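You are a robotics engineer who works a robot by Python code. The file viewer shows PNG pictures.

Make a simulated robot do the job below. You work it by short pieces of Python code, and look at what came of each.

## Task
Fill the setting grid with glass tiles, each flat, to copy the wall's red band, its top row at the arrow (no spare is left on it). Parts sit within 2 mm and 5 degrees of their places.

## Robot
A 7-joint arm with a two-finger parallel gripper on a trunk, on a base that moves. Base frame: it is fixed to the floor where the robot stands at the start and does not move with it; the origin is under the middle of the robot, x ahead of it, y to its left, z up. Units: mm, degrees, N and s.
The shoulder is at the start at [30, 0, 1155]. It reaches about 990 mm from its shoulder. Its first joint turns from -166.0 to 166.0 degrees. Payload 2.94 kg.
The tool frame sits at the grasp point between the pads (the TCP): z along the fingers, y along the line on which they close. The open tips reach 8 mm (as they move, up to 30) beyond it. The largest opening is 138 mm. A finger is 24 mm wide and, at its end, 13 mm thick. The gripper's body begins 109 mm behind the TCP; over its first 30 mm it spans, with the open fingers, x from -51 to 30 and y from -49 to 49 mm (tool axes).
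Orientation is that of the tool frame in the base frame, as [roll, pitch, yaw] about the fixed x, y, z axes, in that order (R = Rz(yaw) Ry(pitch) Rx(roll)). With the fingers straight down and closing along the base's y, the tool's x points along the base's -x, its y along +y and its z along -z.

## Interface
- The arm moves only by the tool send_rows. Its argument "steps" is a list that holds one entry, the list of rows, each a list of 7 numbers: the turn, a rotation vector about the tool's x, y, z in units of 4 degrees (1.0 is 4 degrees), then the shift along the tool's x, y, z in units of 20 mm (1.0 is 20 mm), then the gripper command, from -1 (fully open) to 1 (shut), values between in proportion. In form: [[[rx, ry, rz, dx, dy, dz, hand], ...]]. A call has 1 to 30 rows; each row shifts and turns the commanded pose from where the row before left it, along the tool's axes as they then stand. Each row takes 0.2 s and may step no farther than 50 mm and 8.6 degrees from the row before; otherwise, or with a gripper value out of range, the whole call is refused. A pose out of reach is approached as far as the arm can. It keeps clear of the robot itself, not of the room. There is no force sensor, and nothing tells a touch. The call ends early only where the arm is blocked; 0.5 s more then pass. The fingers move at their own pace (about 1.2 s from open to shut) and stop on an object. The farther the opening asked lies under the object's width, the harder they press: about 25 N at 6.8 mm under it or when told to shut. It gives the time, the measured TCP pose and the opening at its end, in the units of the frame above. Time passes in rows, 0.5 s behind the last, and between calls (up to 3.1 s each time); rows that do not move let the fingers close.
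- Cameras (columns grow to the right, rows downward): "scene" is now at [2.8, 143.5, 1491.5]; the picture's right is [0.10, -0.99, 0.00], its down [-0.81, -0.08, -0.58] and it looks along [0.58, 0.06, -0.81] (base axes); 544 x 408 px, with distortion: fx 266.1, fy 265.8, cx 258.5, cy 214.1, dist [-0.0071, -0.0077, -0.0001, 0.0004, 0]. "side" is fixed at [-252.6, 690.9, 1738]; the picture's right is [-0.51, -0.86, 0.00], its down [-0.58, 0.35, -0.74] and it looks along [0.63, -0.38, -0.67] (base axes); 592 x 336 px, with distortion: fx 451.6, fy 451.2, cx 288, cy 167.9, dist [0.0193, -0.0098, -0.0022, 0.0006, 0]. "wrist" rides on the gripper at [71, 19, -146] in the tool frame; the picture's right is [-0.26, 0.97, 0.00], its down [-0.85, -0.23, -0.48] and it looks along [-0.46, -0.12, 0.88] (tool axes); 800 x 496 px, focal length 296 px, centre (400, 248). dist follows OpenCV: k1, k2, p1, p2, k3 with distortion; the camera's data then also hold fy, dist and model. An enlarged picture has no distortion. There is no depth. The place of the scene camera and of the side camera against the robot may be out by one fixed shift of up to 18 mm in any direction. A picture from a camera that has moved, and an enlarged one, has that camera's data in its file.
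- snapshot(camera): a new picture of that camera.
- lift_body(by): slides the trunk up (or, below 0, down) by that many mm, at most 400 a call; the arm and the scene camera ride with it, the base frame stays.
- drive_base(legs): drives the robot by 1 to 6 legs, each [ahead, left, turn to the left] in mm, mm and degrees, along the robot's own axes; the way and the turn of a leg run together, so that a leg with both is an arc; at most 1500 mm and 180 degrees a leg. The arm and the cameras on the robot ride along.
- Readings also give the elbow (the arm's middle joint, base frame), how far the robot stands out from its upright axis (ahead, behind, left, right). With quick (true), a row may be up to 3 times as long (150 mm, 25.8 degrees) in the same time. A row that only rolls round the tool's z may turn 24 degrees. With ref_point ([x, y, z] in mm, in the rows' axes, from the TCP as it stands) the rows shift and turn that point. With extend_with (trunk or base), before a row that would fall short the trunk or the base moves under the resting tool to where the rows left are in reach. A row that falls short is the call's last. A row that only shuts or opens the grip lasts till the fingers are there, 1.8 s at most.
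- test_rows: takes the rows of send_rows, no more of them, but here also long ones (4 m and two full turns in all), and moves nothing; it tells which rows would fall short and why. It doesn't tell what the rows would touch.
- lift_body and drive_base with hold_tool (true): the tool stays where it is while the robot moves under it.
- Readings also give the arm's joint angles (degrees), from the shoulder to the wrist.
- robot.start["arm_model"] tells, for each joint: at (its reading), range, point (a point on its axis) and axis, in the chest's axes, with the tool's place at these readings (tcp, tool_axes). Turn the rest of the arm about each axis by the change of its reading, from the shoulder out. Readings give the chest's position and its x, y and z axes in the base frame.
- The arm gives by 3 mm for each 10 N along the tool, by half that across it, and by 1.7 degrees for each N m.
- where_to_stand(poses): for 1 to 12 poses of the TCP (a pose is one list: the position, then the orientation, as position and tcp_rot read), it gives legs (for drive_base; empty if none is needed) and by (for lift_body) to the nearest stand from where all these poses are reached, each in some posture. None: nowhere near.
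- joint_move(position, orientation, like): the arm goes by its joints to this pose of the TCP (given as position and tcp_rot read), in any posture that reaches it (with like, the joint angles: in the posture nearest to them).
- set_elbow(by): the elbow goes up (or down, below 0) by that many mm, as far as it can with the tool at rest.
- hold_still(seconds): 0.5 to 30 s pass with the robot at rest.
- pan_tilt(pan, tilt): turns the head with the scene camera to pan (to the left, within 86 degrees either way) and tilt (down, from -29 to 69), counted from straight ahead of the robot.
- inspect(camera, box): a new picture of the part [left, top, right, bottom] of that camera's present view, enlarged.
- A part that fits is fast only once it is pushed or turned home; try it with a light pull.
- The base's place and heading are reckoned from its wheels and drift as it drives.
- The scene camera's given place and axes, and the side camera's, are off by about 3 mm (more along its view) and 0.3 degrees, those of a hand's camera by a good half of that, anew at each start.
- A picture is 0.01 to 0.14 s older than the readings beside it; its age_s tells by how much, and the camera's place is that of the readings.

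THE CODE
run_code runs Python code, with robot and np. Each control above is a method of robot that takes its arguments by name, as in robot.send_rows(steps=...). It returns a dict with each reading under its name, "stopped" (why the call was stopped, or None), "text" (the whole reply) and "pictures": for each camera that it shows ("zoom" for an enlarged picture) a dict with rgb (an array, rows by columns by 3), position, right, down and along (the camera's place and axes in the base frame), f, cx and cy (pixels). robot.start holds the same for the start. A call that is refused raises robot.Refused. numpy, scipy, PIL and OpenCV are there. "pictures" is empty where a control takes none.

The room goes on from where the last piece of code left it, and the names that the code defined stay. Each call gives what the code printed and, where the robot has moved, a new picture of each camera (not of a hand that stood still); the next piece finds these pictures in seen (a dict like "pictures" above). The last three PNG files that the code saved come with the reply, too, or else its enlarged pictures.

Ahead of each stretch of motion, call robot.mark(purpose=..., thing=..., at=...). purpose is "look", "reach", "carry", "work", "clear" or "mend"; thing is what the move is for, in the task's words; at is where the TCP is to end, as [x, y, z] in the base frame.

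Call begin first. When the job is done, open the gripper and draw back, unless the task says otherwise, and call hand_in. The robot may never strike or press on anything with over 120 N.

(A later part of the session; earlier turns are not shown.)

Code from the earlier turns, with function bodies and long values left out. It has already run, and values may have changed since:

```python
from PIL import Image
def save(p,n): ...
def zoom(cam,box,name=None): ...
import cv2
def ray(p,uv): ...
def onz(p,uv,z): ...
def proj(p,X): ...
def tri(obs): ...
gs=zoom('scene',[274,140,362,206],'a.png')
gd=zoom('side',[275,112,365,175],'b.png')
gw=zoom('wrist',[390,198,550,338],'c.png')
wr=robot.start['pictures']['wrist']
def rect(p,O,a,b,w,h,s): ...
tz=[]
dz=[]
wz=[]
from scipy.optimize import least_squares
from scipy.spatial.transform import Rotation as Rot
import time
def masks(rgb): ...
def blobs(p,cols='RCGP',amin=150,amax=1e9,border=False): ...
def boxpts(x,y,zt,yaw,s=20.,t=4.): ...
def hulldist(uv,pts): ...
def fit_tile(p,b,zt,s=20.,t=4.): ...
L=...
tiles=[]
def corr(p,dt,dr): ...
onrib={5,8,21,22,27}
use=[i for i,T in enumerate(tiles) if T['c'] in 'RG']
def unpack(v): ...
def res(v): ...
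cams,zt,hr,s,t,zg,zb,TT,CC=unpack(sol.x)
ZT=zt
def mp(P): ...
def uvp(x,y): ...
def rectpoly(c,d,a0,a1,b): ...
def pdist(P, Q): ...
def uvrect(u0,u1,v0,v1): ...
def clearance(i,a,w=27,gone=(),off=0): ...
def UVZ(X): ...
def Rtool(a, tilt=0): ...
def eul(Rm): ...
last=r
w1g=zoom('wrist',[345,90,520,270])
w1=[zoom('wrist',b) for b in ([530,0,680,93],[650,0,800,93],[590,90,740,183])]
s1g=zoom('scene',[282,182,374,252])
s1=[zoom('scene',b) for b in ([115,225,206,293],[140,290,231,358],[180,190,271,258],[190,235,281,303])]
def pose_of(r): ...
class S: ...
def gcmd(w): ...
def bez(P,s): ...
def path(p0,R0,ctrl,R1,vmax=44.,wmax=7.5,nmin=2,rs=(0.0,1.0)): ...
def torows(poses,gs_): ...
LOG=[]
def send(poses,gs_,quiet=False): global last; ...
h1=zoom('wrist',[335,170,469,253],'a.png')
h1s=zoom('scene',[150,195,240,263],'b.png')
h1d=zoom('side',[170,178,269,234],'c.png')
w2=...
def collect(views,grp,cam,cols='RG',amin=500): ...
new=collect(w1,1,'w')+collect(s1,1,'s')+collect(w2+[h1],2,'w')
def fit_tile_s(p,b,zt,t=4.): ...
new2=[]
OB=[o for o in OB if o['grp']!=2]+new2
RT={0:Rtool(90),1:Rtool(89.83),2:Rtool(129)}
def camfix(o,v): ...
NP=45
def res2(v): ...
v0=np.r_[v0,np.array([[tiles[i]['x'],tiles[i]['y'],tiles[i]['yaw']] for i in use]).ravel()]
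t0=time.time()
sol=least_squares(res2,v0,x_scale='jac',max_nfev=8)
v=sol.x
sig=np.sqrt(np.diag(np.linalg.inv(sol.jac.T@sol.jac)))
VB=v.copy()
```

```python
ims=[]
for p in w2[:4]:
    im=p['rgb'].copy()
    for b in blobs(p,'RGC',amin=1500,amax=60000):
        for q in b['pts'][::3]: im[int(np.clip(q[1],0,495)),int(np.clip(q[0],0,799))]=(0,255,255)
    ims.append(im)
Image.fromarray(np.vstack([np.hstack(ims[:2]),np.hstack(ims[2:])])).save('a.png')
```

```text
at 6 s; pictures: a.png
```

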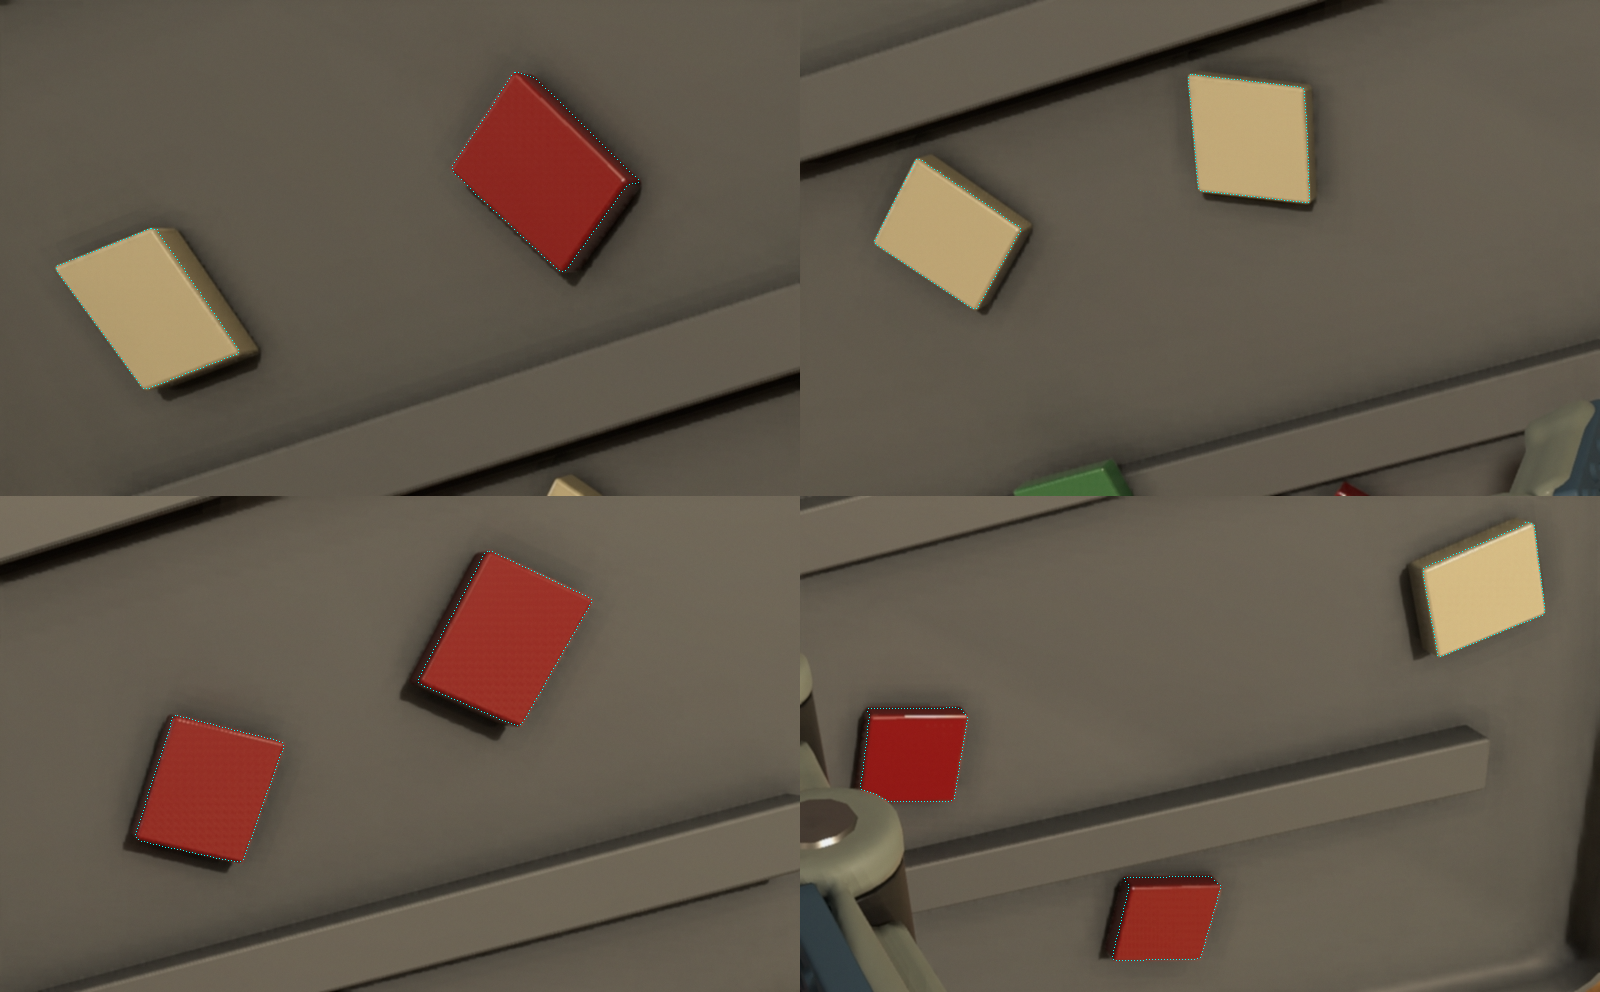

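```python
from scipy.ndimage import map_coordinates, gaussian_filter1d
def chan(p,mode='r'):
    k='_'+mode
    if k not in p:
        a=p['rgb'].astype(np.float32)
        im={'r':a[...,0],'g':a[...,1],'rb':a[...,0]-a[...,2],'rg':a[...,0]-a[...,1],'l':a.mean(2)}[mode]
        p[k]=cv2.GaussianBlur(im,(0,0),0.8)
    return p[k]
def edge_pts(im,a,b,cen,rng,n=16,lo=0.12,hi=0.88,sign=-1,thr=3.):
    e=b-a;L=np.linalg.norm(e);e=e/L;nn=np.array([e[1],-e[0]]);nn*=np.sign(nn@((a+b)/2-cen))
    ts=np.linspace(lo,hi,n);ds=np.arange(-rng,rng+0.01,0.5)
    P=a+ts[:,None,None]*L*e+ds[None,:,None]*nn
    pr=np.mean([map_coordinates(im,[P[...,1]-0.5+k*e[1],P[...,0]-0.5+k*e[0]],order=1,mode='constant',cval=np.nan) for k in(-1.5,0,1.5)],0)
    g=sign*np.gradient(pr,0.5,axis=1);out=[]
    for i in range(n):
        if np.isnan(g[i]).any(): continue
        j=int(np.argmax(g[i]))
        if j<2 or j>len(ds)-3 or g[i,j]<thr: continue
        w=np.clip(g[i,max(0,j-5):j+6]-0.4*g[i,j],0,None);d=(w*ds[max(0,j-5):j+6]).sum()/w.sum()
        out.append(a+ts[i]*L*e+d*nn)
    return np.array(out).reshape(-1,2)
def linedist(a,b,cen,pts):
    e=(b-a)/np.linalg.norm(b-a);nn=np.array([e[1],-e[0]]);nn*=np.sign(nn@((a+b)/2-cen));return (pts-a)@nn
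def quadres(uv,E):
    cen=uv.mean(0);return np.concatenate([linedist(uv[k],uv[(k+1)%4],cen,E[k]) for k in range(4)])
def top_fit(p,c,x,y,z,yaw,s=19.6,rngs=(8,4,3),frees=True):
    im=chan(p,'g' if c=='G' else 'r');v=np.array([x,y,yaw,s])
    for rg in rngs:
        uv=proj(p,boxpts(v[0],v[1],z,v[2],v[3])[:4]);cen=uv.mean(0)
        E=[edge_pts(im,uv[k],uv[(k+1)%4],cen,rg) for k in range(4)]
        if sum(len(e) for e in E)<12: return None
        r=least_squares(lambda w:np.r_[quadres(proj(p,boxpts(w[0],w[1],z,w[2],w[3])[:4]),E),(w[3]-s)*(0.3 if frees else 300)],v,loss='cauchy',f_scale=0.7);v=r.x
    return dict(v=v,E=E,rms=np.median(np.abs(r.fun)),n=[len(e) for e in E])
def observe(views,grp,cam,cols='RCG',amin=500):
    out=[]
    for p in views:
        for b in blobs(p,cols,amin=amin,amax=60000):
            if b['sol']<0.93: continue
            X=onz(p,b['cen'],ZT)[0];d=[np.hypot(X[0]-T['x'],X[1]-T['y']) if T['c']==b['c'] else 1e9 for T in tiles];i=int(np.argmin(d))
            if d[i]>15: continue
            z=ZT+(7 if i in onrib else 0)
            f=fit_tile_s(p,b,z,0.01 if b['c']=='C' else 2.5)
            yaw=tiles[i]['yaw']+(f[2]-tiles[i]['yaw']+45)%90-45
            t=top_fit(p,b['c'],f[0],f[1],z,yaw,rngs=(6,4,3))
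            if t and min(t['n'])>=10 and t['rms']<0.6: out.append(dict(i=i,p=p,grp=grp,cam=cam,**t))
    return out
OB=observe(tz,0,'s')+observe(dz,0,'d')+observe(wz,0,'w')+observe(w1,1,'w')+observe(s1,1,'s')+observe(w2+[h1],2,'w')
print(len(OB))
for o in OB:
    if o['cam']=='w': print(o['grp'],o['i'],tiles[o['i']]['c'],np.round(o['v'][:3]-[tiles[o['i']][k] for k in('x','y','yaw')],1),o['v'][3].round(2),round(o['rms'],2))
use=sorted({o['i'] for o in OB})
def res2(v):
    zt,hr,s,t=v[18:22];TT=v[NP:].reshape(-1,3);r=[];cache={}
    for o in OB:
        k=id(o['p'])
        if k not in cache: cache[k]=camfix(o,v)
        q=TT[use.index(o['i'])]
        r.append((quadres(proj(cache[k],boxpts(q[0],q[1],zt+(hr if o['i'] in onrib else 0),q[2],s)[:4]),[e[::5] for e in o['E']])-v[22 if o['cam']=='w' else 23])/0.8)
    r+=[v[0:3]/10,v[6:9]/10,(v[0:3]-v[6:9])/4,v[3:6]/0.2,v[9:12]/0.2,v[12:15]/1.2,v[15:18]/0.12,v[22:24]/0.5,v[24:26]/3,v[26:27]/0.3,v[21:22]-4]
    for g in range(3): r+=[v[27+6*g:30+6*g]/0.4,v[30+6*g:33+6*g]/0.08]
    return np.concatenate(r)
v0=np.r_[VB[:NP],np.array([[tiles[i]['x'],tiles[i]['y'],tiles[i]['yaw']] for i in use]).ravel()]
t0=time.time();sol=least_squares(res2,v0,x_scale='jac',max_nfev=6);print(time.time()-t0,sol.cost,len(sol.fun))
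v=sol.x;sig=np.sqrt(np.diag(np.linalg.inv(sol.jac.T@sol.jac)))
for n,a,b in [('s',0,6),('d',6,12),('w',12,18),('zt hr s t',18,22),('bias',22,24),('odo',24,27),('v0',27,33),('v1',33,39),('v2',39,45)]: print(n,v[a:b].round(2),sig[a:b].round(2))
VB=v.copy()
```

```text
142
0 27 G [ 0.4 -0.8  0.4] 19.31 0.11
0 6 R [ 0.4 -0.9  0.3] 19.43 0.11
0 3 R [ 0.3 -0.9 -0.3] 19.38 0.14
0 2 R [ 0.5 -1.2  0.3] 19.67 0.22
0 25 R [ 0.4 -1.  -0.4] 19.54 0.11
0 24 R [ 0.3 -1.   0.3] 19.45 0.09
0 16 C [ 0.2 -1.   0.2] 19.42 0.08
0 26 C [ 0.3 -0.8 -0. ] 19.49 0.07
0 8 R [ 0.4 -0.9 -0.2] 19.42 0.11
0 7 R [ 0.4 -1.1  0.2] 19.45 0.17
0 14 R [ 0.2 -1.1 -0.2] 19.64 0.18
0 17 C [ 0.3 -1.   0.3] 19.59 0.1
0 18 C [ 0.2 -1.1 -0.2] 19.52 0.09
0 21 G [ 0.4 -0.9  0.2] 19.46 0.2
0 14 R [ 0.2 -1.1 -0.3] 19.64 0.22
0 10 R [ 0.3 -1.3  0.1] 19.55 0.21
0 12 C [ 0.6 -1.1  0.2] 19.48 0.08
0 13 C [ 0.4 -1.3 -0.7] 19.44 0.1
1 14 R [ 2.6 -0.8 -0.6] 19.61 0.13
1 17 C [ 1.7 -1.3  0.1] 19.53 0.06
1 18 C [ 2.  -1.1 -0.5] 19.57 0.13
1 14 R [ 2.6 -0.8 -0.4] 19.59 0.12
1 10 R [ 3.4 -0.6 -0.2] 19.72 0.24
1 12 C [ 3.1 -0.6 -0.1] 19.61 0.11
1 13 C [ 3.4 -0.3 -0.7] 19.55 0.12
1 15 R [ 3.1 -1.  -0. ] 19.55 0.12
1 20 C [ 2.9 -1.  -0.2] 19.56 0.08
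1 19 C [ 2.7 -1.  -0.3] 19.6 0.15
2 25 R [ 3.1 -4.8 -0.5] 19.67 0.13
2 17 C [ 3.5 -5.9  0.2] 19.78 0.17
2 18 C [ 3.8 -4.7 -0.5] 19.81 0.06
2 16 C [ 3.4 -3.7  0. ] 19.8 0.08
2 6 R [ 3.3 -1.5 -0. ] 19.65 0.18
2 2 R [ 2.9 -1.1  0.1] 19.59 0.12
2 9 R [ 4.9 -0.1  0.1] 19.57 0.13
2 7 R [ 4.4 -1.1  0.2] 19.63 0.13
2 11 C [ 3.7 -0.1 -0. ] 19.6 0.11
2 14 R [ 4.8 -3.3 -0.4] 19.77 0.17
2 19 C [ 5.9 -4.2 -0.3] 19.88 0.12
2 21 G [ 5.1 -4.   0. ] 19.76 0.19
2 8 R [ 4.3 -2.2 -1. ] 19.84 0.44
22.5582218170166 109.91957922564477 2315
s [ 2.46 -8.32  0.91  0.32 -0.13 -0.18] [0.76 0.88 1.35 0.03 0.03 0.08]
d [  3.65 -10.03   6.44   0.11  -0.05   0.11] [1.14 1.38 1.77 0.03 0.03 0.08]
w [ 0.31  0.3   0.11 -0.11 -0.11 -0.01] [0.94 0.88 1.18 0.05 0.05 0.08]
zt hr s t [797.38   7.03  19.2    4.  ] [1.33 0.06 0.06 1.  ]
bias [0.47 0.13] [0.11 0.05]
odo [ 0.21 -0.29 -0.07] [0.3  0.31 0.02]
v0 [ 0.2  -0.06  0.23  0.06 -0.06 -0.1 ] [0.33 0.29 0.33 0.05 0.05 0.05]
v1 [-0.21  0.13 -0.14 -0.03  0.02  0.03] [0.34 0.3  0.35 0.05 0.05 0.05]
v2 [ 0.01 -0.04 -0.1   0.02  0.01  0.07] [0.38 0.38 0.36 0.05 0.05 0.05]
at 6 s; pictures: none, as the robot has not moved
```

```python
ZT=VB[18]
for i,q in zip(use,VB[NP:].reshape(-1,3)): tiles[i].update(x=q[0],y=q[1],yaw=q[2]%90)
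print([i for i in range(28) if i not in use])
Hw=camfix(dict(grp=2,cam='w',p=h1),VB);Hs=camfix(dict(grp=1,cam='s',p=h1s),VB);Hd=camfix(dict(grp=0,cam='d',p=h1d),VB)
pm,Rm=pose_of(last)
print('cam in tool',Rm.T@(h1['position']-pm),[ (Rm.T@h1[k]).round(4) for k in('right','down','along')])
for p in (wr,w1g): 
    pp,RR=pose_of(robot.start) if p is wr else (np.array([613.0,-30.3,1136.2]),Rot.from_euler('xyz',[-179.9,0,179.8],degrees=True).as_matrix())
    print(RR.T@(p['position']-pp),[ (RR.T@p[k]).round(4) for k in('right','down','along')])
def intool(X): return (Rm.T@(X-pm)).round(2)
for n,ob in [('-y,+x',[(Hw,(219,240)),(Hs,(267,281)),(Hd,(358,183))]),('-y,+x ws',[(Hw,(219,240)),(Hs,(267,281))]),('-y,+x wd',[(Hw,(219,240)),(Hd,(358,183))]),('+y,+x',[(Hw,(485,170)),(Hs,(206,313))])]:
    X,e=tri(ob);print(n,intool(X),np.round(e,2))
for z in (26,28,30):
    zz=pm[2]-z;print(z,[intool(onz(Hw,uv,zz)[0]) for uv in((219,240),(283,436),(485,170))])
def crop(p,box,k=4): return cv2.resize(p['rgb'][box[1]:box[3],box[0]:box[2]],None,fx=k,fy=k,interpolation=cv2.INTER_CUBIC)
Image.fromarray(np.hstack([crop(h1s,(140,190,300,350)),crop(h1d,(240,120,400,280))])).save('a.png')
```

```text
[5, 22]
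cam in tool [  70.84520073   18.15918911 -145.00848728] [array([-2.632e-01,  9.648e-01,  2.000e-04]), array([-0.849 , -0.2316, -0.4749]), array([-0.4582, -0.1251,  0.88  ])]
[  71.3   17.7 -145.1] [array([-0.2614,  0.9652,  0.001 ]), array([-0.8494, -0.2295, -0.4754]), array([-0.4587, -0.1251,  0.8798])]
[  70.26659282   18.70121422 -145.33286111] [array([-0.2629,  0.9648, -0.002 ]), array([-0.8488, -0.2323, -0.475 ]), array([-0.4586, -0.1233,  0.88  ])]
-y,+x [ 10.59 -16.8   30.39] [0.79 0.54 0.28]
-y,+x ws [  8.89 -17.16  33.8 ] [0.44 0.44]
-y,+x wd [ 11.15 -15.8   28.75] [0.29 0.29]
+y,+x [10.11 13.23 31.2 ] [0.49 0.49]
26 [array([ 11.79, -15.22,  26.05]), array([-11.64, -15.43,  26.01]), array([11.91, 12.92, 26.  ])]
28 [array([ 11.09, -15.61,  28.05]), array([-12.61, -15.82,  28.01]), array([11.22, 12.85, 28.  ])]
30 [array([ 10.4 , -16.01,  30.05]), array([-13.58, -16.22,  30.  ]), array([10.52, 12.79, 30.  ])]
at 6 s; pictures: a.png
```

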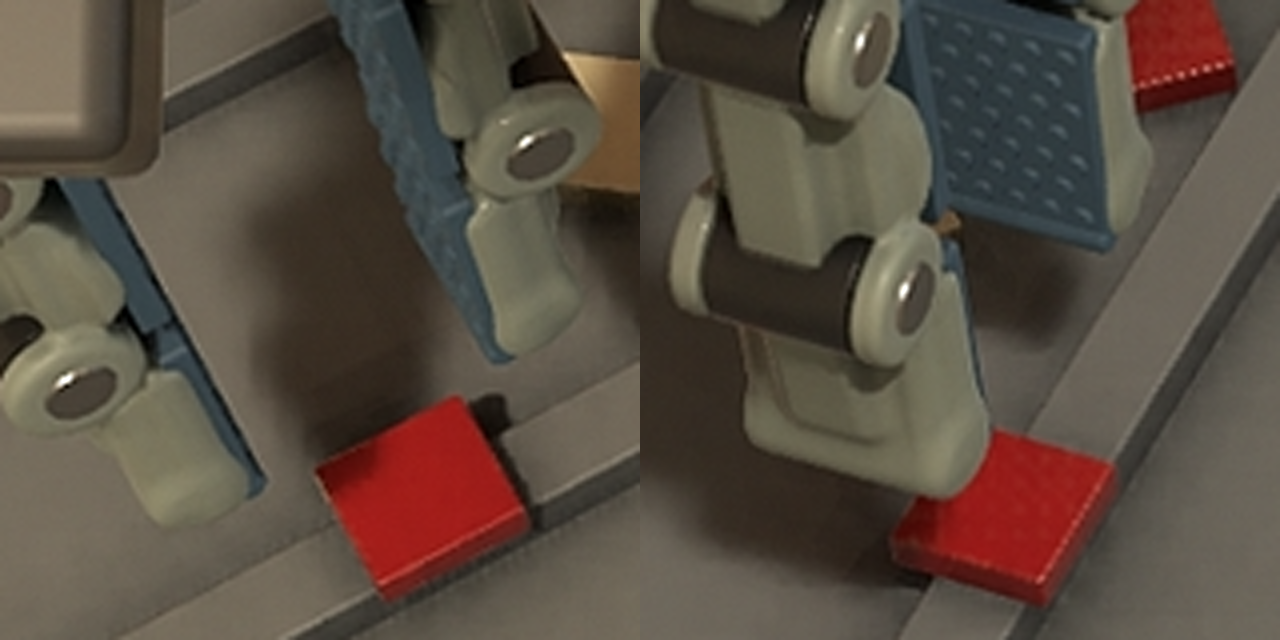

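```python
c0=np.array([72.3,20.0,-144.9])
Mc=np.array([[-0.2625,0.9649,-0.0003],[-0.8491,-0.2311,-0.4751],[-0.4585,-0.1245,0.8799]]).T
u_,_,vt_=np.linalg.svd(Mc);Mc=Rot.from_rotvec(np.radians(VB[15:18])).as_matrix()@(u_@vt_)
def wcam(p,pos=None,Rm=None):
    pos=S.p if pos is None else pos;Rm=S.R if Rm is None else Rm
    q={k:v for k,v in p.items() if k in('rgb','f','cx','cy')};q['position']=pos+Rm@c0
    q['right'],q['down'],q['along']=(Rm@Mc).T
    return q
def wfull(): return wcam(dict(f=296.4,cx=400.,cy=248.))
def wzoom(X,w=134,name=None):
    uv=proj(wfull(),X)[0];h=w*496/800
    l=int(np.clip(uv[0]-w/2,0,800-w));t=int(np.clip(uv[1]-h/2,0,496-h))
    return wcam(zoom('wrist',[l,t,l+w,t+int(round(h))],name))
T=tiles[8];H=wcam(h1)
b=[b for b in blobs(H,'R',amin=3000)][0];f=fit_tile_s(H,b,805.3,2.5)
t=top_fit(H,'R',f[0],f[1],805.3,f[2],19.3);print(f,t['v'],t['rms'],t['n'],T['x'],T['y'],T['yaw'])
x,y=t['v'][:2]
robot.mark(purpose='reach',thing='red glass tile',at=[x,y,832])
P=path(S.p,S.R,[[x,y,845],[x,y,832]],Rtool(129),vmax=14)
r=send(P,S.g)
h2=wzoom([x,y,805],name='a.png');h2s=zoom('scene',[150,205,240,273],'b.png');h2d=zoom('side',[170,185,269,241],'c.png')
t=top_fit(h2,'R',x,y,805.3,39,19.3);print(t['v'],t['rms'],t['n'])
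```

```text
(np.float64(546.3108190020513), np.float64(406.73629996640244), np.float64(38.52594065499808), np.float64(0.8355215865795247), np.float64(19.55246160638902)) [546.34116489 406.84639549  38.0485231   19.51457578] 0.3367249533407893 [14, 16, 16, 16] 548.7690723702458 407.1752597387647 38.4065252911388
t 6.7 n 4 cmd [546.34 406.85 832.  ] err [ 0.76  1.15 -1.  ] [-0.14  0.01 -0.1 ] open 28.2 stopped None
[545.73645753 406.97987725  37.81577029  19.54287545] 0.3416204207055365 [10, 16, 16, 16]
at 7 s; pictures: scene, wrist, side, a.png, b.png, c.png
```

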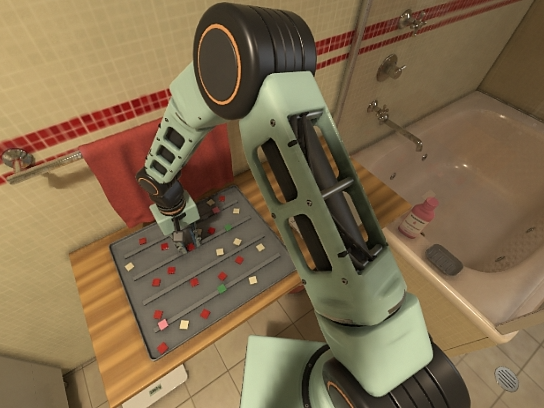

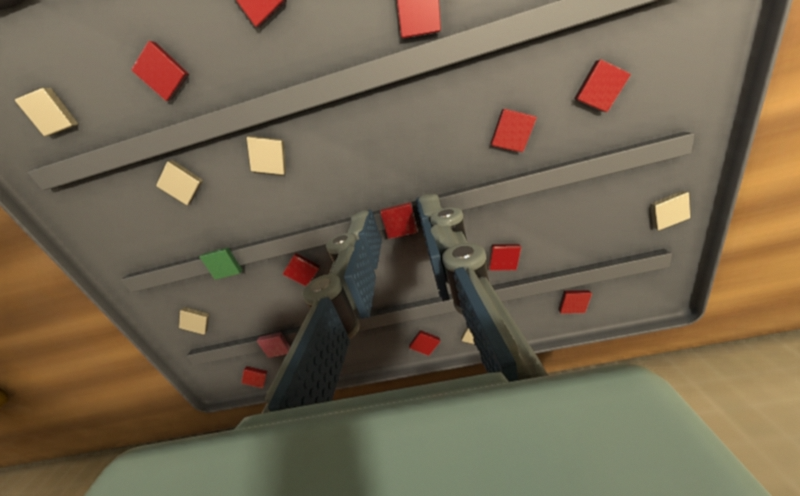

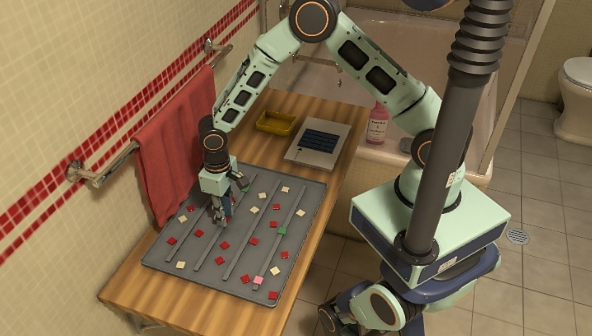

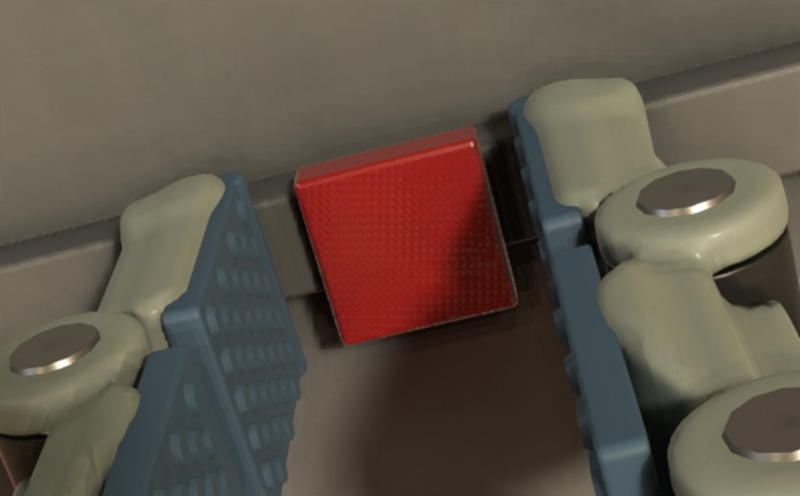

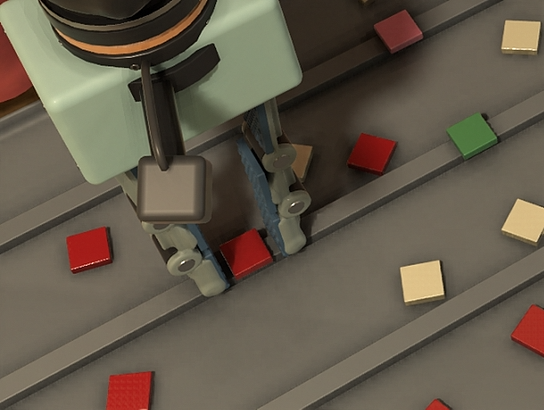

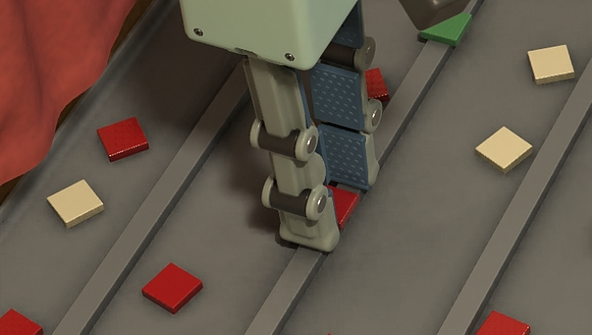

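```python
def regist(p,c,x,y,z,yaw):
    t=top_fit(p,c,x,y,z,yaw,19.3,rngs=(6,4,3),frees=False);return t
def draw(p,lines,box,k=5):
    im=crop(p,box,k).copy()
    for P,col in lines:
        uv=(proj(p,P)-box[:2])*k
        for a,b in zip(uv[:-1],uv[1:]): cv2.line(im,tuple((a*16).astype(int).tolist()),tuple((b*16).astype(int).tolist()),col,1,cv2.LINE_AA,4)
    return im
# bring side & scene into the commanded frame using neighbouring tiles
def local_cam(p,g,cam,ids,ref):
    q=camfix(dict(grp=g,cam=cam,p=p),VB);q=corr(q,np.array([0,0,0.9]),np.zeros(3));ds=[]
    for i in ids:
        T=tiles[i];z=ZT+0.9+7*(i in onrib);t=top_fit(q,T['c'],T['x'],T['y'],z,T['yaw'],19.2,rngs=(4,3),frees=False)
        ds.append(ref[i][:2]-t['v'][:2])
    print(cam,np.round(ds,2));return corr(q,np.r_[np.mean(ds,0),0],np.zeros(3))
ref={}
for i in (7,6,14,16,21):
    T=tiles[i];z=ZT+0.9+7*(i in onrib);p=wzoom([T['x'],T['y'],z]);t=top_fit(p,T['c'],T['x']-2.8,T['y']-0.2,z,T['yaw'],19.3,rngs=(10,5,3));ref[i]=t['v'];print(i,(t['v']-[T['x'],T['y'],T['yaw'],0]).round(2))
Ls=local_cam(h2s,1,'s',(7,6,14,16),ref);Ld=local_cam(h2d,0,'d',(7,6,16),ref)
def TP(P): return S.p+np.array(P,float)@S.R.T
def padlines(w,zt):
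    return [(TP([[12,s*w/2,zt-8],[12,s*w/2,zt],[-12,s*w/2,zt],[-12,s*w/2,zt-8]]),(0,255,0)) for s in(1,-1)]
tl=boxpts(545.74,406.98,805.3,38.3)
L=padlines(28.2,29)+[(tl[[0,1,2,3,0]],(0,255,255))]
Image.fromarray(np.hstack([draw(Ls,L,(190,200,320,310),6),draw(Ld,L,(270,150,400,260),6)])).save('a.png')
Image.fromarray(draw(h2,L,(150,60,650,420),2)).save('b.png')
```

```text
7 [-3.15 -0.1   0.15 19.25]
6 [-3.05 -0.34 -0.19 19.47]
14 [-3.14  0.04 -0.46 19.61]
16 [-2.99 -0.   -0.03 19.43]
21 [-2.97  0.26  0.29 19.5 ]
s [[-3.18 -0.15]
 [-3.09 -0.42]
 [-3.24 -0.01]
 [-3.11  0.04]]
Traceback (most recent call last):
  File "code26", line 19, in <module>
    Ls=local_cam(h2s,1,'s',(7,6,14,16),ref);Ld=local_cam(h2d,0,'d',(7,6,16),ref)
                                               ~~~~~~~~~^^^^^^^^^^^^^^^^^^^^^^^^
  File "code26", line 14, in local_cam
    ds.append(ref[i][:2]-t['v'][:2])
                         ~^^^^^
TypeError: 'NoneType' object is not subscriptable
at 7 s; pictures: 073_zoom.png, 074_zoom.png, 075_zoom.png
```

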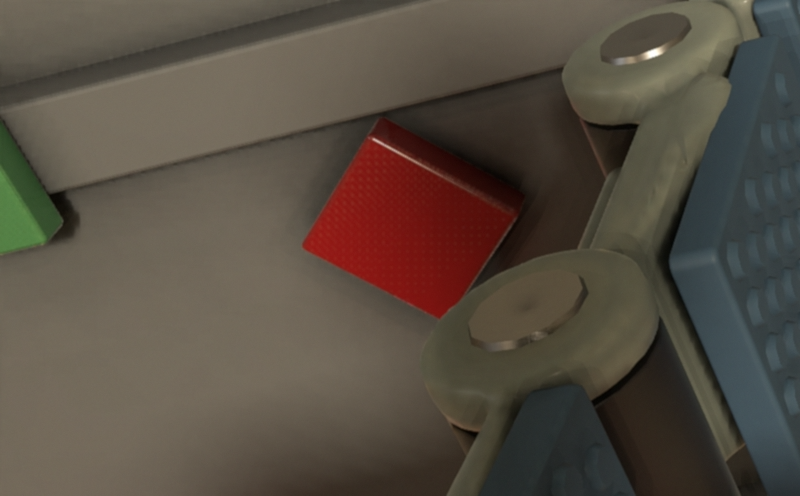

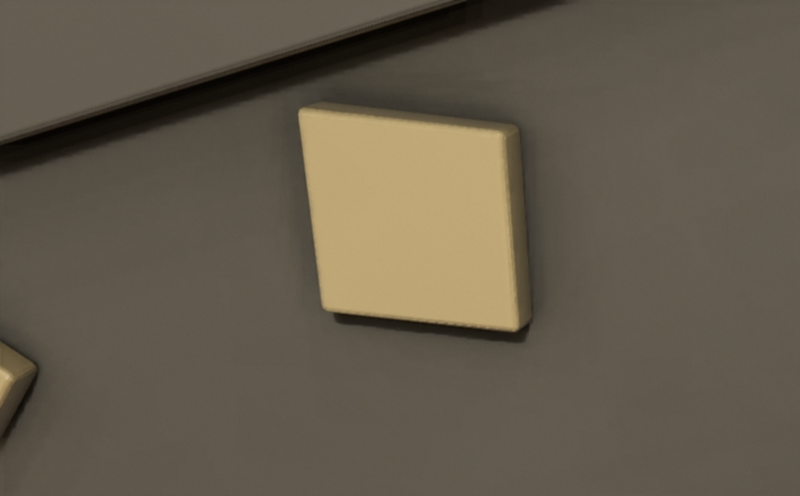

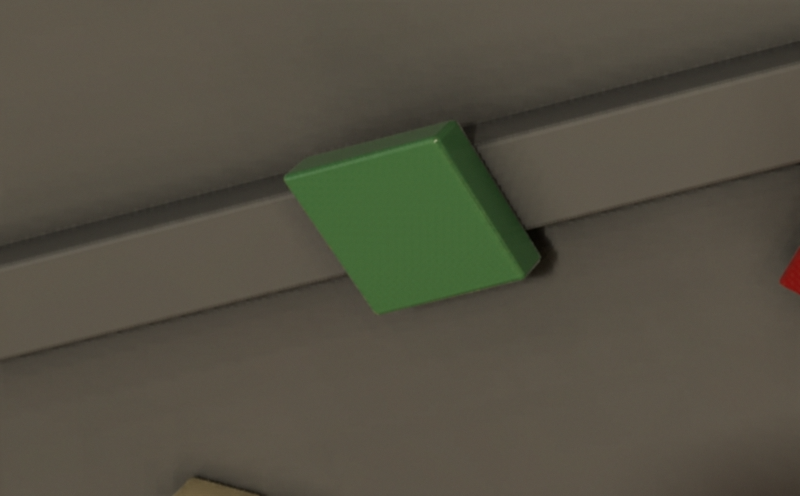

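```python
Ld=local_cam(h2d,0,'d',(7,16),ref)
def TP(P): return S.p+np.array(P,float)@S.R.T
def padlines(w,zt):
    return [(TP([[12,s*w/2,zt-8],[12,s*w/2,zt],[-12,s*w/2,zt],[-12,s*w/2,zt-8]]),(0,255,0)) for s in(1,-1)]
tl=boxpts(545.74,406.98,805.3,38.3)
L=padlines(28.2,29)+[(tl[[0,1,2,3,0]],(0,255,255))]
Image.fromarray(np.hstack([draw(Ls,L,(190,200,320,310),6),draw(Ld,L,(270,150,400,260),6)])).save('a.png')
Image.fromarray(draw(h2,L,(150,60,650,420),2)).save('b.png')
```

```text
d [[-3.19 -0.09]
 [-3.11  0.  ]]
at 7 s; pictures: a.png, b.png
```

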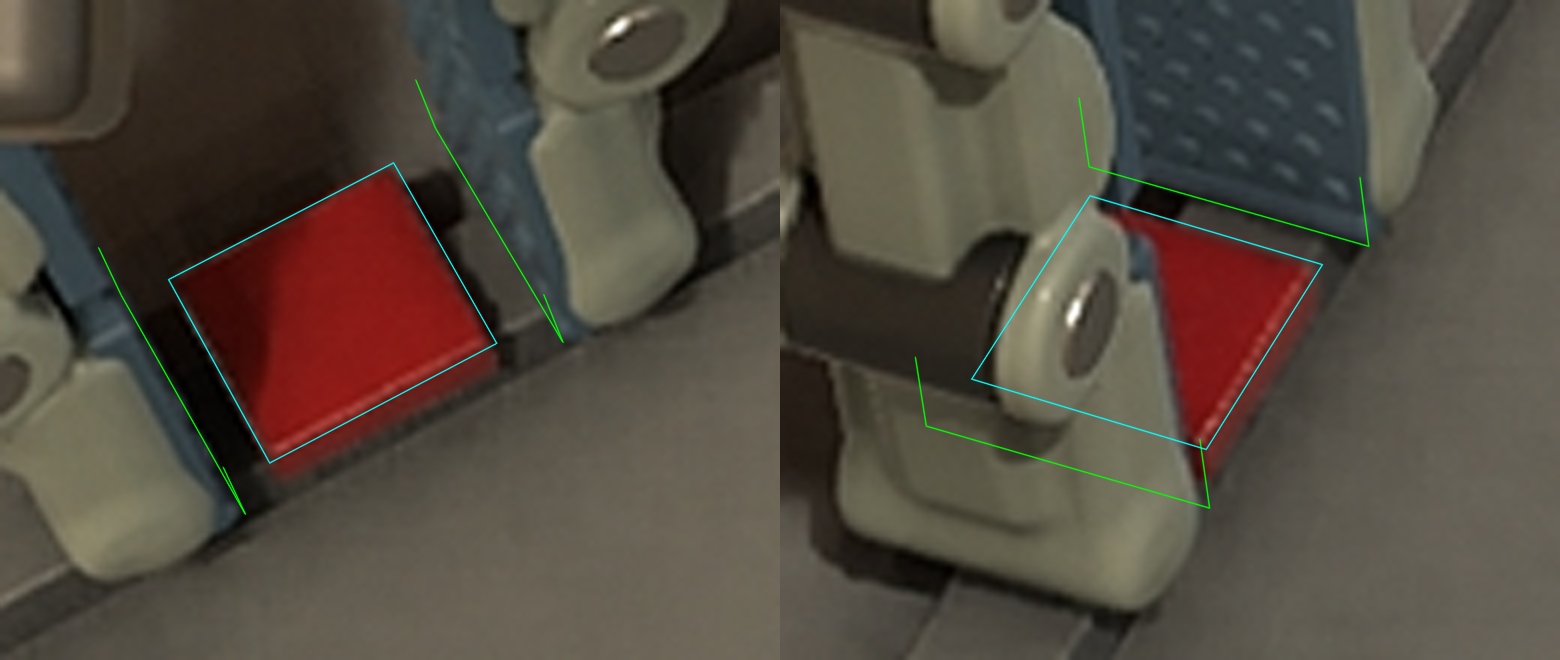

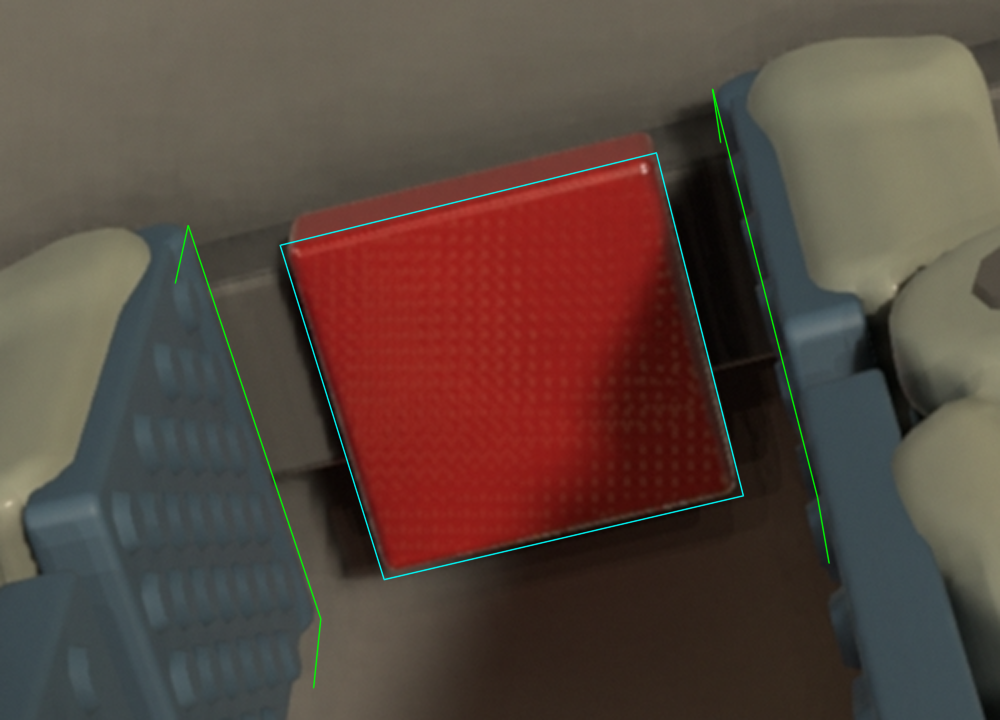

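```python
robot.mark(purpose='reach',thing='red glass tile',at=S.p.tolist())
r=send([(S.p,S.R)],gcmd(16.5))
h3=wzoom([x,y,805]);h3s=zoom('scene',[150,205,240,273]);h3d=zoom('side',[170,185,269,241])
t=top_fit(h3,'R',x,y,805.3,39,19.3);print(t['v'],t['rms'],t['n'])
tl=boxpts(t['v'][0],t['v'][1],805.3,t['v'][2])
L=padlines(20,28.6)+[(tl[[0,1,2,3,0]],(0,255,255))]
Ls['rgb']=h3s['rgb'];Ld['rgb']=h3d['rgb']
Image.fromarray(np.hstack([draw(Ls,L,(190,200,320,310),6),draw(Ld,L,(270,150,400,260),6)])).save('a.png')
Image.fromarray(draw(h3,L,(150,60,650,420),2)).save('b.png')
```

```text
t 7.3 n 1 cmd [546.34 406.85 832.  ] err [0.16 0.95 0.7 ] [-0.14  0.01 -0.1 ] open 19.5 stopped None
[545.67798494 406.8364574   39.06637635  19.37385417] 0.1699176768727176 [0, 16, 16, 16]
at 7 s; pictures: scene, wrist, side, a.png, b.png
```

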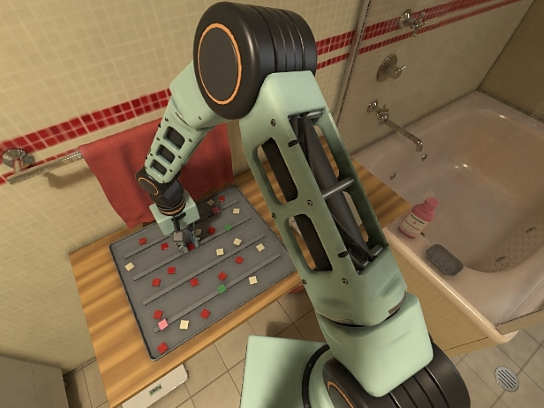

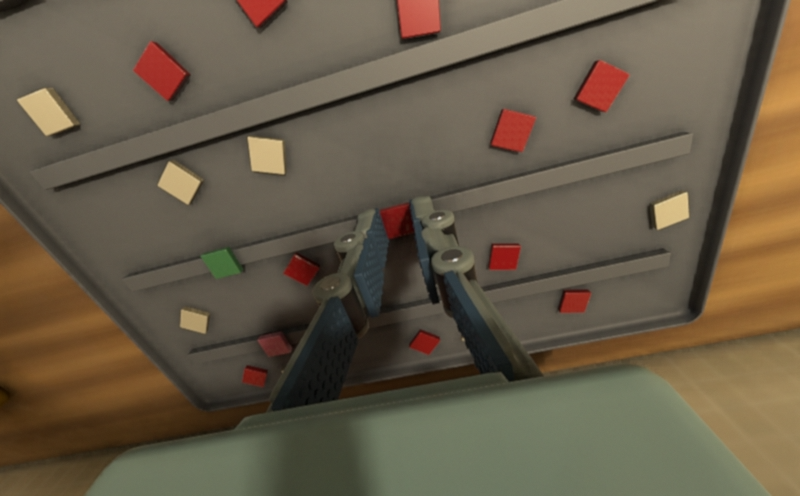

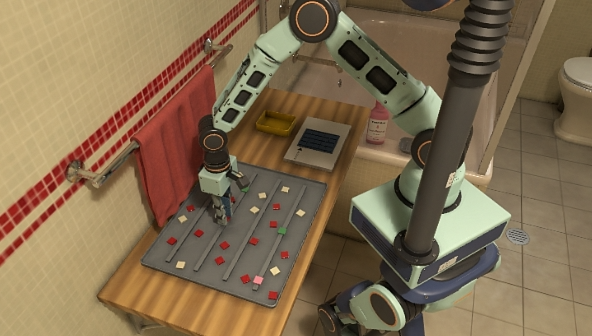

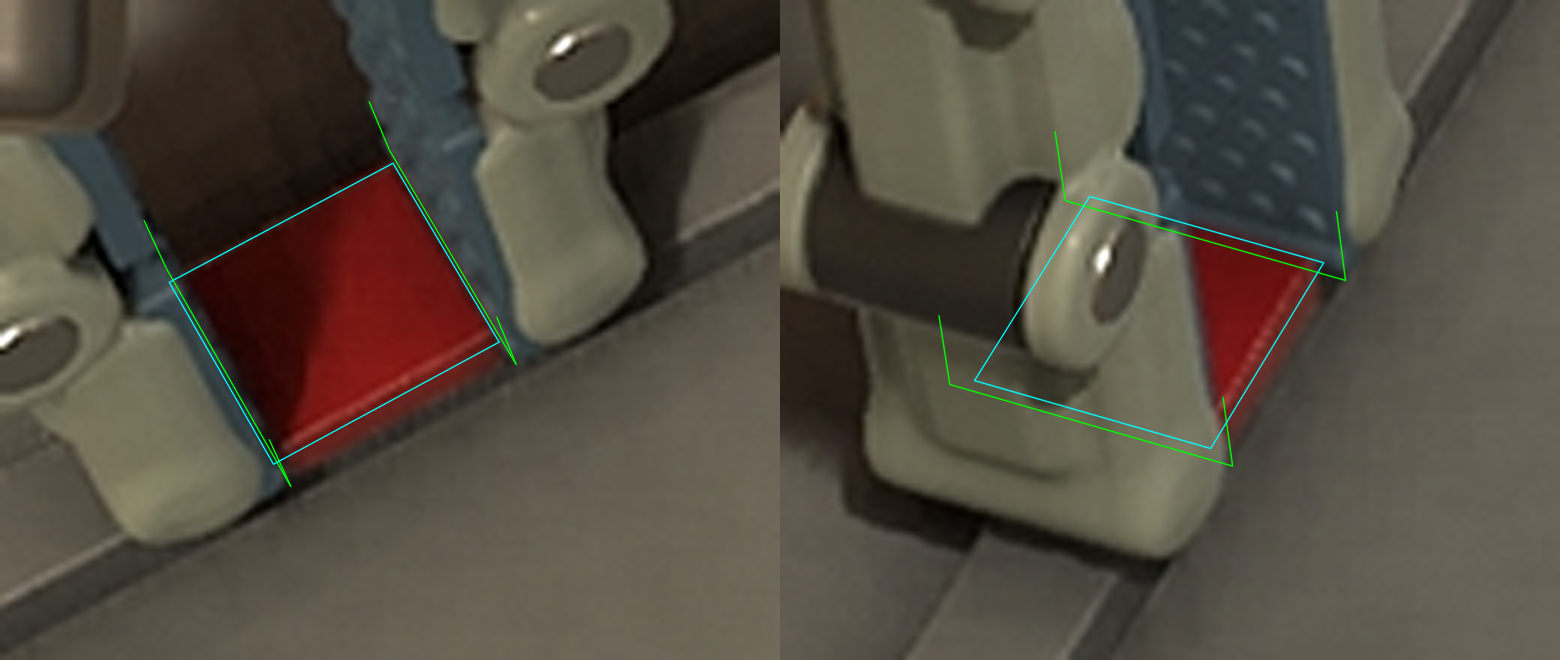

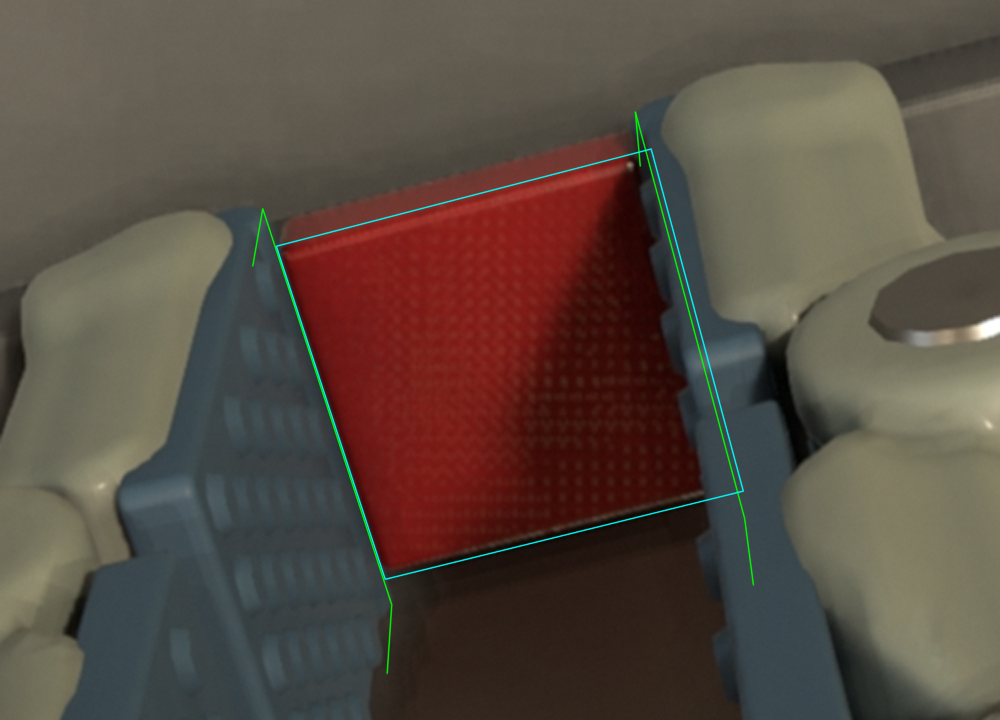

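```python
def tiny(): Image.new('RGB',(8,8)).save('z.png')
REF={}
for i,T in enumerate(tiles):
    if i in use: REF[i]=np.array([T['x']-3.1,T['y']-0.05,ZT+0.9+7*(i in onrib),T['yaw']])
def pnp(ids,rot=True,w=134):
    ob=[]
    for i in ids:
        q=REF[i];p=wzoom(q[:3],w);t=top_fit(p,tiles[i]['c'],q[0],q[1],q[2],q[3],19.35,rngs=(14,6,3),frees=False)
        if t and t['rms']<0.7 and min(t['n'])>8: ob.append((p,q,t['E']))
    def f(v):
        return np.concatenate([quadres(proj(corr(p,v[:3],v[3:6]),boxpts(q[0],q[1],q[2],q[3],19.35)[:4]),E) for p,q,E in ob]+[v[3:6]*(10 if rot else 1000)])
    r=least_squares(f,np.zeros(6),loss='soft_l1');return r.x,len(ob),np.median(np.abs(r.fun))
print(pnp((7,6,2,16,18,21,11,25,17,19,9),False))
for i in (7,6,16,21):
    T=tiles[i];z=ZT+0.9+7*(i in onrib);p=wzoom([T['x'],T['y'],z]);t=top_fit(p,T['c'],T['x']-2.8,T['y']-0.2,z,T['yaw'],19.3,rngs=(10,5,3));print(i,(t['v']-ref[i]).round(2),(ref[i][:2]-wfull()['position'][:2]).round(0))
print(last['text']);print(LOG[-2]['j'],LOG[-2]['chest'])
r=robot.snapshot(camera='wrist');print(r['text'][:200])
tiny()
```

```text
(array([-1.59698966e-01,  1.43059692e-01,  1.12114964e+00, -5.60743260e-02,
        4.77317197e-05, -6.58454998e-02]), 8, np.float64(0.6652339863704504))
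7 [-0.26 -0.48 -0.08 -0.09] [ 67. 110.]
6 [ 0.11 -0.24 -0.01 -0.1 ] [-6. 68.]
16 [-0.28  0.42  0.02 -0.1 ] [ 64. -57.]
21 [-1.    0.31 -0.61 -0.12] [146. -68.]
time: 7.3
position: [546.5, 407.8, 832.7]
tcp_rot: [-179.9, -0.1, -141.1]
opening: 19.5
joint angles: [-32.6, 48.3, 21.2, 101.2, -27.5, 35.9, 31.0]
elbow: [453.0, 200.8, 1372.8]
joints allow a turn about the tool's z of: [210.0, -230.0]
trunk travel left (down, up): [-375.0, 79.0]
robot x, y, heading: [183.9, 35.3, -0.3]
stands out: [413.0, 283.0, 432.0, 283.0]
chest position: [184.8, 33.3, 1154.9]
chest axes: [[1.0, -0.0029, 0.0001], [0.0029, 1.0, 0.0001], [-0.0001, -0.0001, 1.0]]
head pan, tilt: [5.8, 54.4]
[-32.6, 48.5, 21.2, 101.2, -27.6, 35.8, 31.0] [184.9, 33.4, 1154.9]
taken
at 7 s; pictures: z.png
```

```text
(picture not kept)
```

```python
def track(pa,pb,uv,h=12,sr=40):
    A=cv2.resize(pa['rgb'],None,fx=4,fy=4,interpolation=cv2.INTER_CUBIC);B=cv2.resize(pb['rgb'],None,fx=4,fy=4,interpolation=cv2.INTER_CUBIC)
    u,v=int(uv[0]*4),int(uv[1]*4);h*=4;sr*=4
    Tm=A[v-h:v+h,u-h:u+h];v0=max(0,v-h-sr);u0=max(0,u-h-sr);W=B[v0:v+h+sr,u0:u+h+sr]
    m=cv2.matchTemplate(W,Tm,cv2.TM_CCOEFF_NORMED);_,sc_,_,l=cv2.minMaxLoc(m)
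    return np.array([l[0]+u0+h-u,l[1]+v0+h-v])/4,sc_
def motion(cam,X,d):
    J=np.array([(proj(cam,X+e)-proj(cam,X))[0] for e in (S.R[:,1],np.array([0,0,1.]))]).T
    return np.linalg.solve(J,d).round(2)
for n,uv,X,h in [('body',(288,57),TP([25,49,-112]),10),('far pad',(356,176),TP([8,-14,25]),13),('far knuckle',(374,114),TP([14,-22,0]),10),('near knuckle',(320,205),TP([14,22,0]),10),('near tip',(322,240),TP([10,26,27]),12),('near knuckle2',(311,142),TP([14,22,-35]),10),('tile7',(122,138),np.array([544,487,798.]),20)]:
    d,s_=track(h2d,h3d,uv,h,12);print('side',n,d,round(s_,2),motion(Ld,X,d))
for n,uv,X,h in [('-y knuckle',(55,349),TP([14,-22,0]),40),('+y knuckle',(686,192),TP([14,22,0]),40),('-y tip',(205,195),TP([12,-18,28]),30),('+y tip',(545,105),TP([12,18,28]),30),('-y pad top',(185,320),TP([12,-15,5]),25),('+y pad top',(565,225),TP([12,15,5]),25)]:
    d,s_=track(h2,h3,uv,h,55);print('wrist',n,d,round(s_,2),motion(h2,X,d))
Image.fromarray(np.hstack([crop(h2d,(270,130,400,270),5),crop(h3d,(270,130,400,270),5)])).save('a.png')
```

```text
side body [ 0.25 -1.  ] 0.98 [-0.3  0.3]
side far pad [-5.25 -7.5 ] 0.83 [3.76 9.17]
side far knuckle [-4.    4.75] 0.97 [4.09 0.97]
side near knuckle [ 4.75 -9.  ] 0.98 [-4.99  0.72]
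side near tip [ 4.5  -8.75] 0.99 [-4.8   0.77]
side near knuckle2 [ 4.75 -8.75] 0.99 [-4.87  0.66]
side tile7 [0. 0.] 1.0 [ 0. -0.]
wrist -y knuckle [48. -9.] 0.99 [4.68 0.73]
wrist +y knuckle [-52.25  15.75] 0.98 [-4.7   0.56]
wrist -y tip [41.5  -8.25] 0.99 [4.63 0.76]
wrist +y tip [-43.5   13.25] 0.99 [-4.58  0.58]
wrist -y pad top [46.75 -9.25] 0.99 [4.61 0.62]
wrist +y pad top [-50.  15.] 0.99 [-4.68  0.54]
at 7 s; pictures: a.png
```

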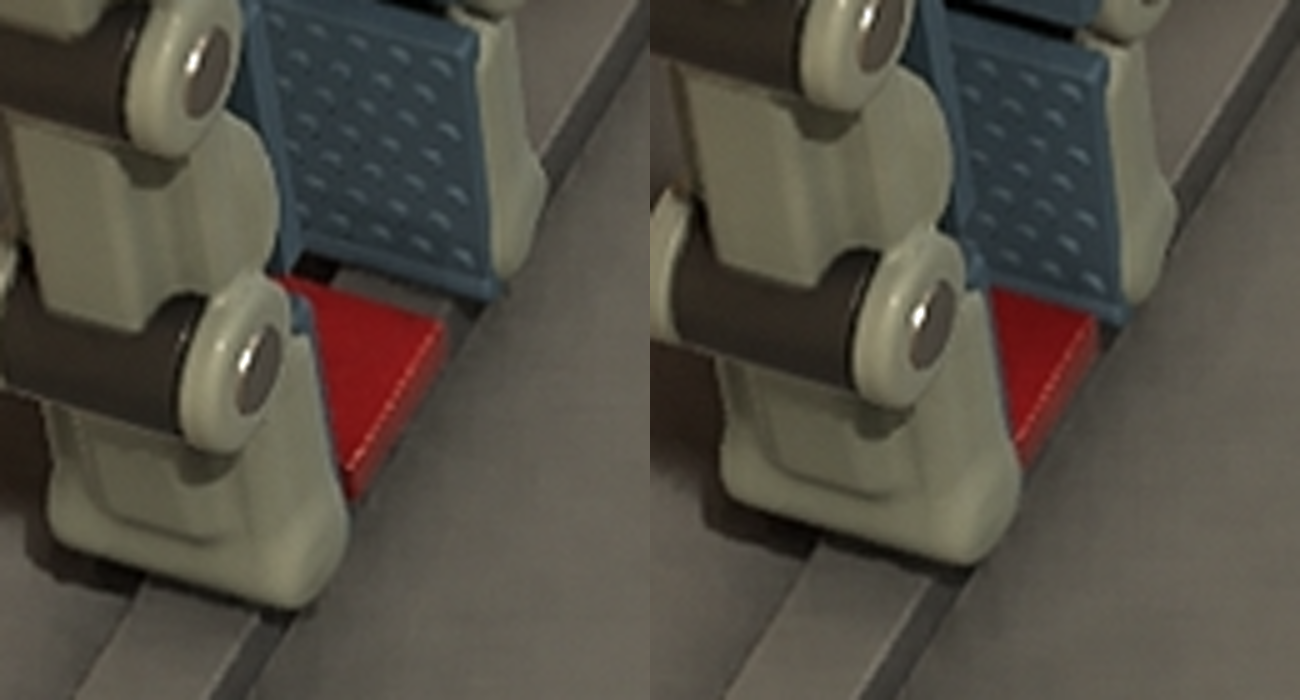

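```python
def gpt(G,uvz):
    # G=(cx,cy,ztop of plate,yaw of U)
    a=np.radians(G[3]);P=np.array(uvz,float).reshape(-1,3)
    return np.c_[G[0]+P[:,0]*np.cos(a)-P[:,1]*np.sin(a),G[1]+P[:,0]*np.sin(a)+P[:,1]*np.cos(a),G[2]+P[:,2]]
def gbox(G,W,H,t):
    q=np.array([[1,1],[-1,1],[-1,-1],[1,-1]])*[W/2,H/2];return gpt(G,np.r_[np.c_[q,np.zeros(4)],np.c_[q,np.full(4,-t)]])
GV=[camfix(dict(grp=g,cam=c,p=p),VB) for g,c,p in((0,'s',gs),(0,'d',gd),(0,'w',gw),(1,'w',w1g),(1,'s',s1g))]
v=np.array([700,-3,806,-51,99,120,2.])
def sil_pts(p,G,W,H,t,rg,n=20):
    B=proj(p,gbox(G,W,H,t));cen=B.mean(0);out=[]
    for k in range(4):
        a,b=B[k],B[(k+1)%4];a2,b2=B[4+k],B[4+(k+1)%4]
        if linedist(a,b,cen,((a2+b2)/2)[None])[0]>0: a,b=a2,b2
        out.append(edge_pts(chan(p,'r'),a,b,cen,rg,n=n,lo=0.06,hi=0.94,sign=1))
    return np.concatenate(out)
for rg in (20,8,4):
    E=[sil_pts(p,v[:4],*v[4:],rg) for p in GV]
    r=least_squares(lambda w:np.concatenate([hulldist(proj(p,gbox(w[:4],*w[4:])),e) for p,e in zip(GV,E)]),v,loss='soft_l1');v=r.x;print(v.round(2),np.median(np.abs(r.fun)))
G0=v.copy()
ims=[rect(p,gpt(v[:4],[-60,70,0])[0],gpt([0,0,0,v[3]],[1,0,0])[0],gpt([0,0,0,v[3]],[0,-1,0])[0],480,560,0.25) for p in (GV[0],GV[1],GV[2])]
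im=np.hstack(ims);Image.fromarray(np.clip(im.astype(float)*2.2,0,255).astype(np.uint8)).save('a.png')
```

```text
[701.96  -3.26 806.29 -51.2   97.71 119.28   2.05] 0.17974436062874588
[701.94  -3.26 806.3  -51.21  97.73 119.31   1.98] 0.17402319236526864
[701.94  -3.26 806.3  -51.22  97.73 119.3    1.98] 0.17804342957828379
at 7 s; pictures: a.png
```

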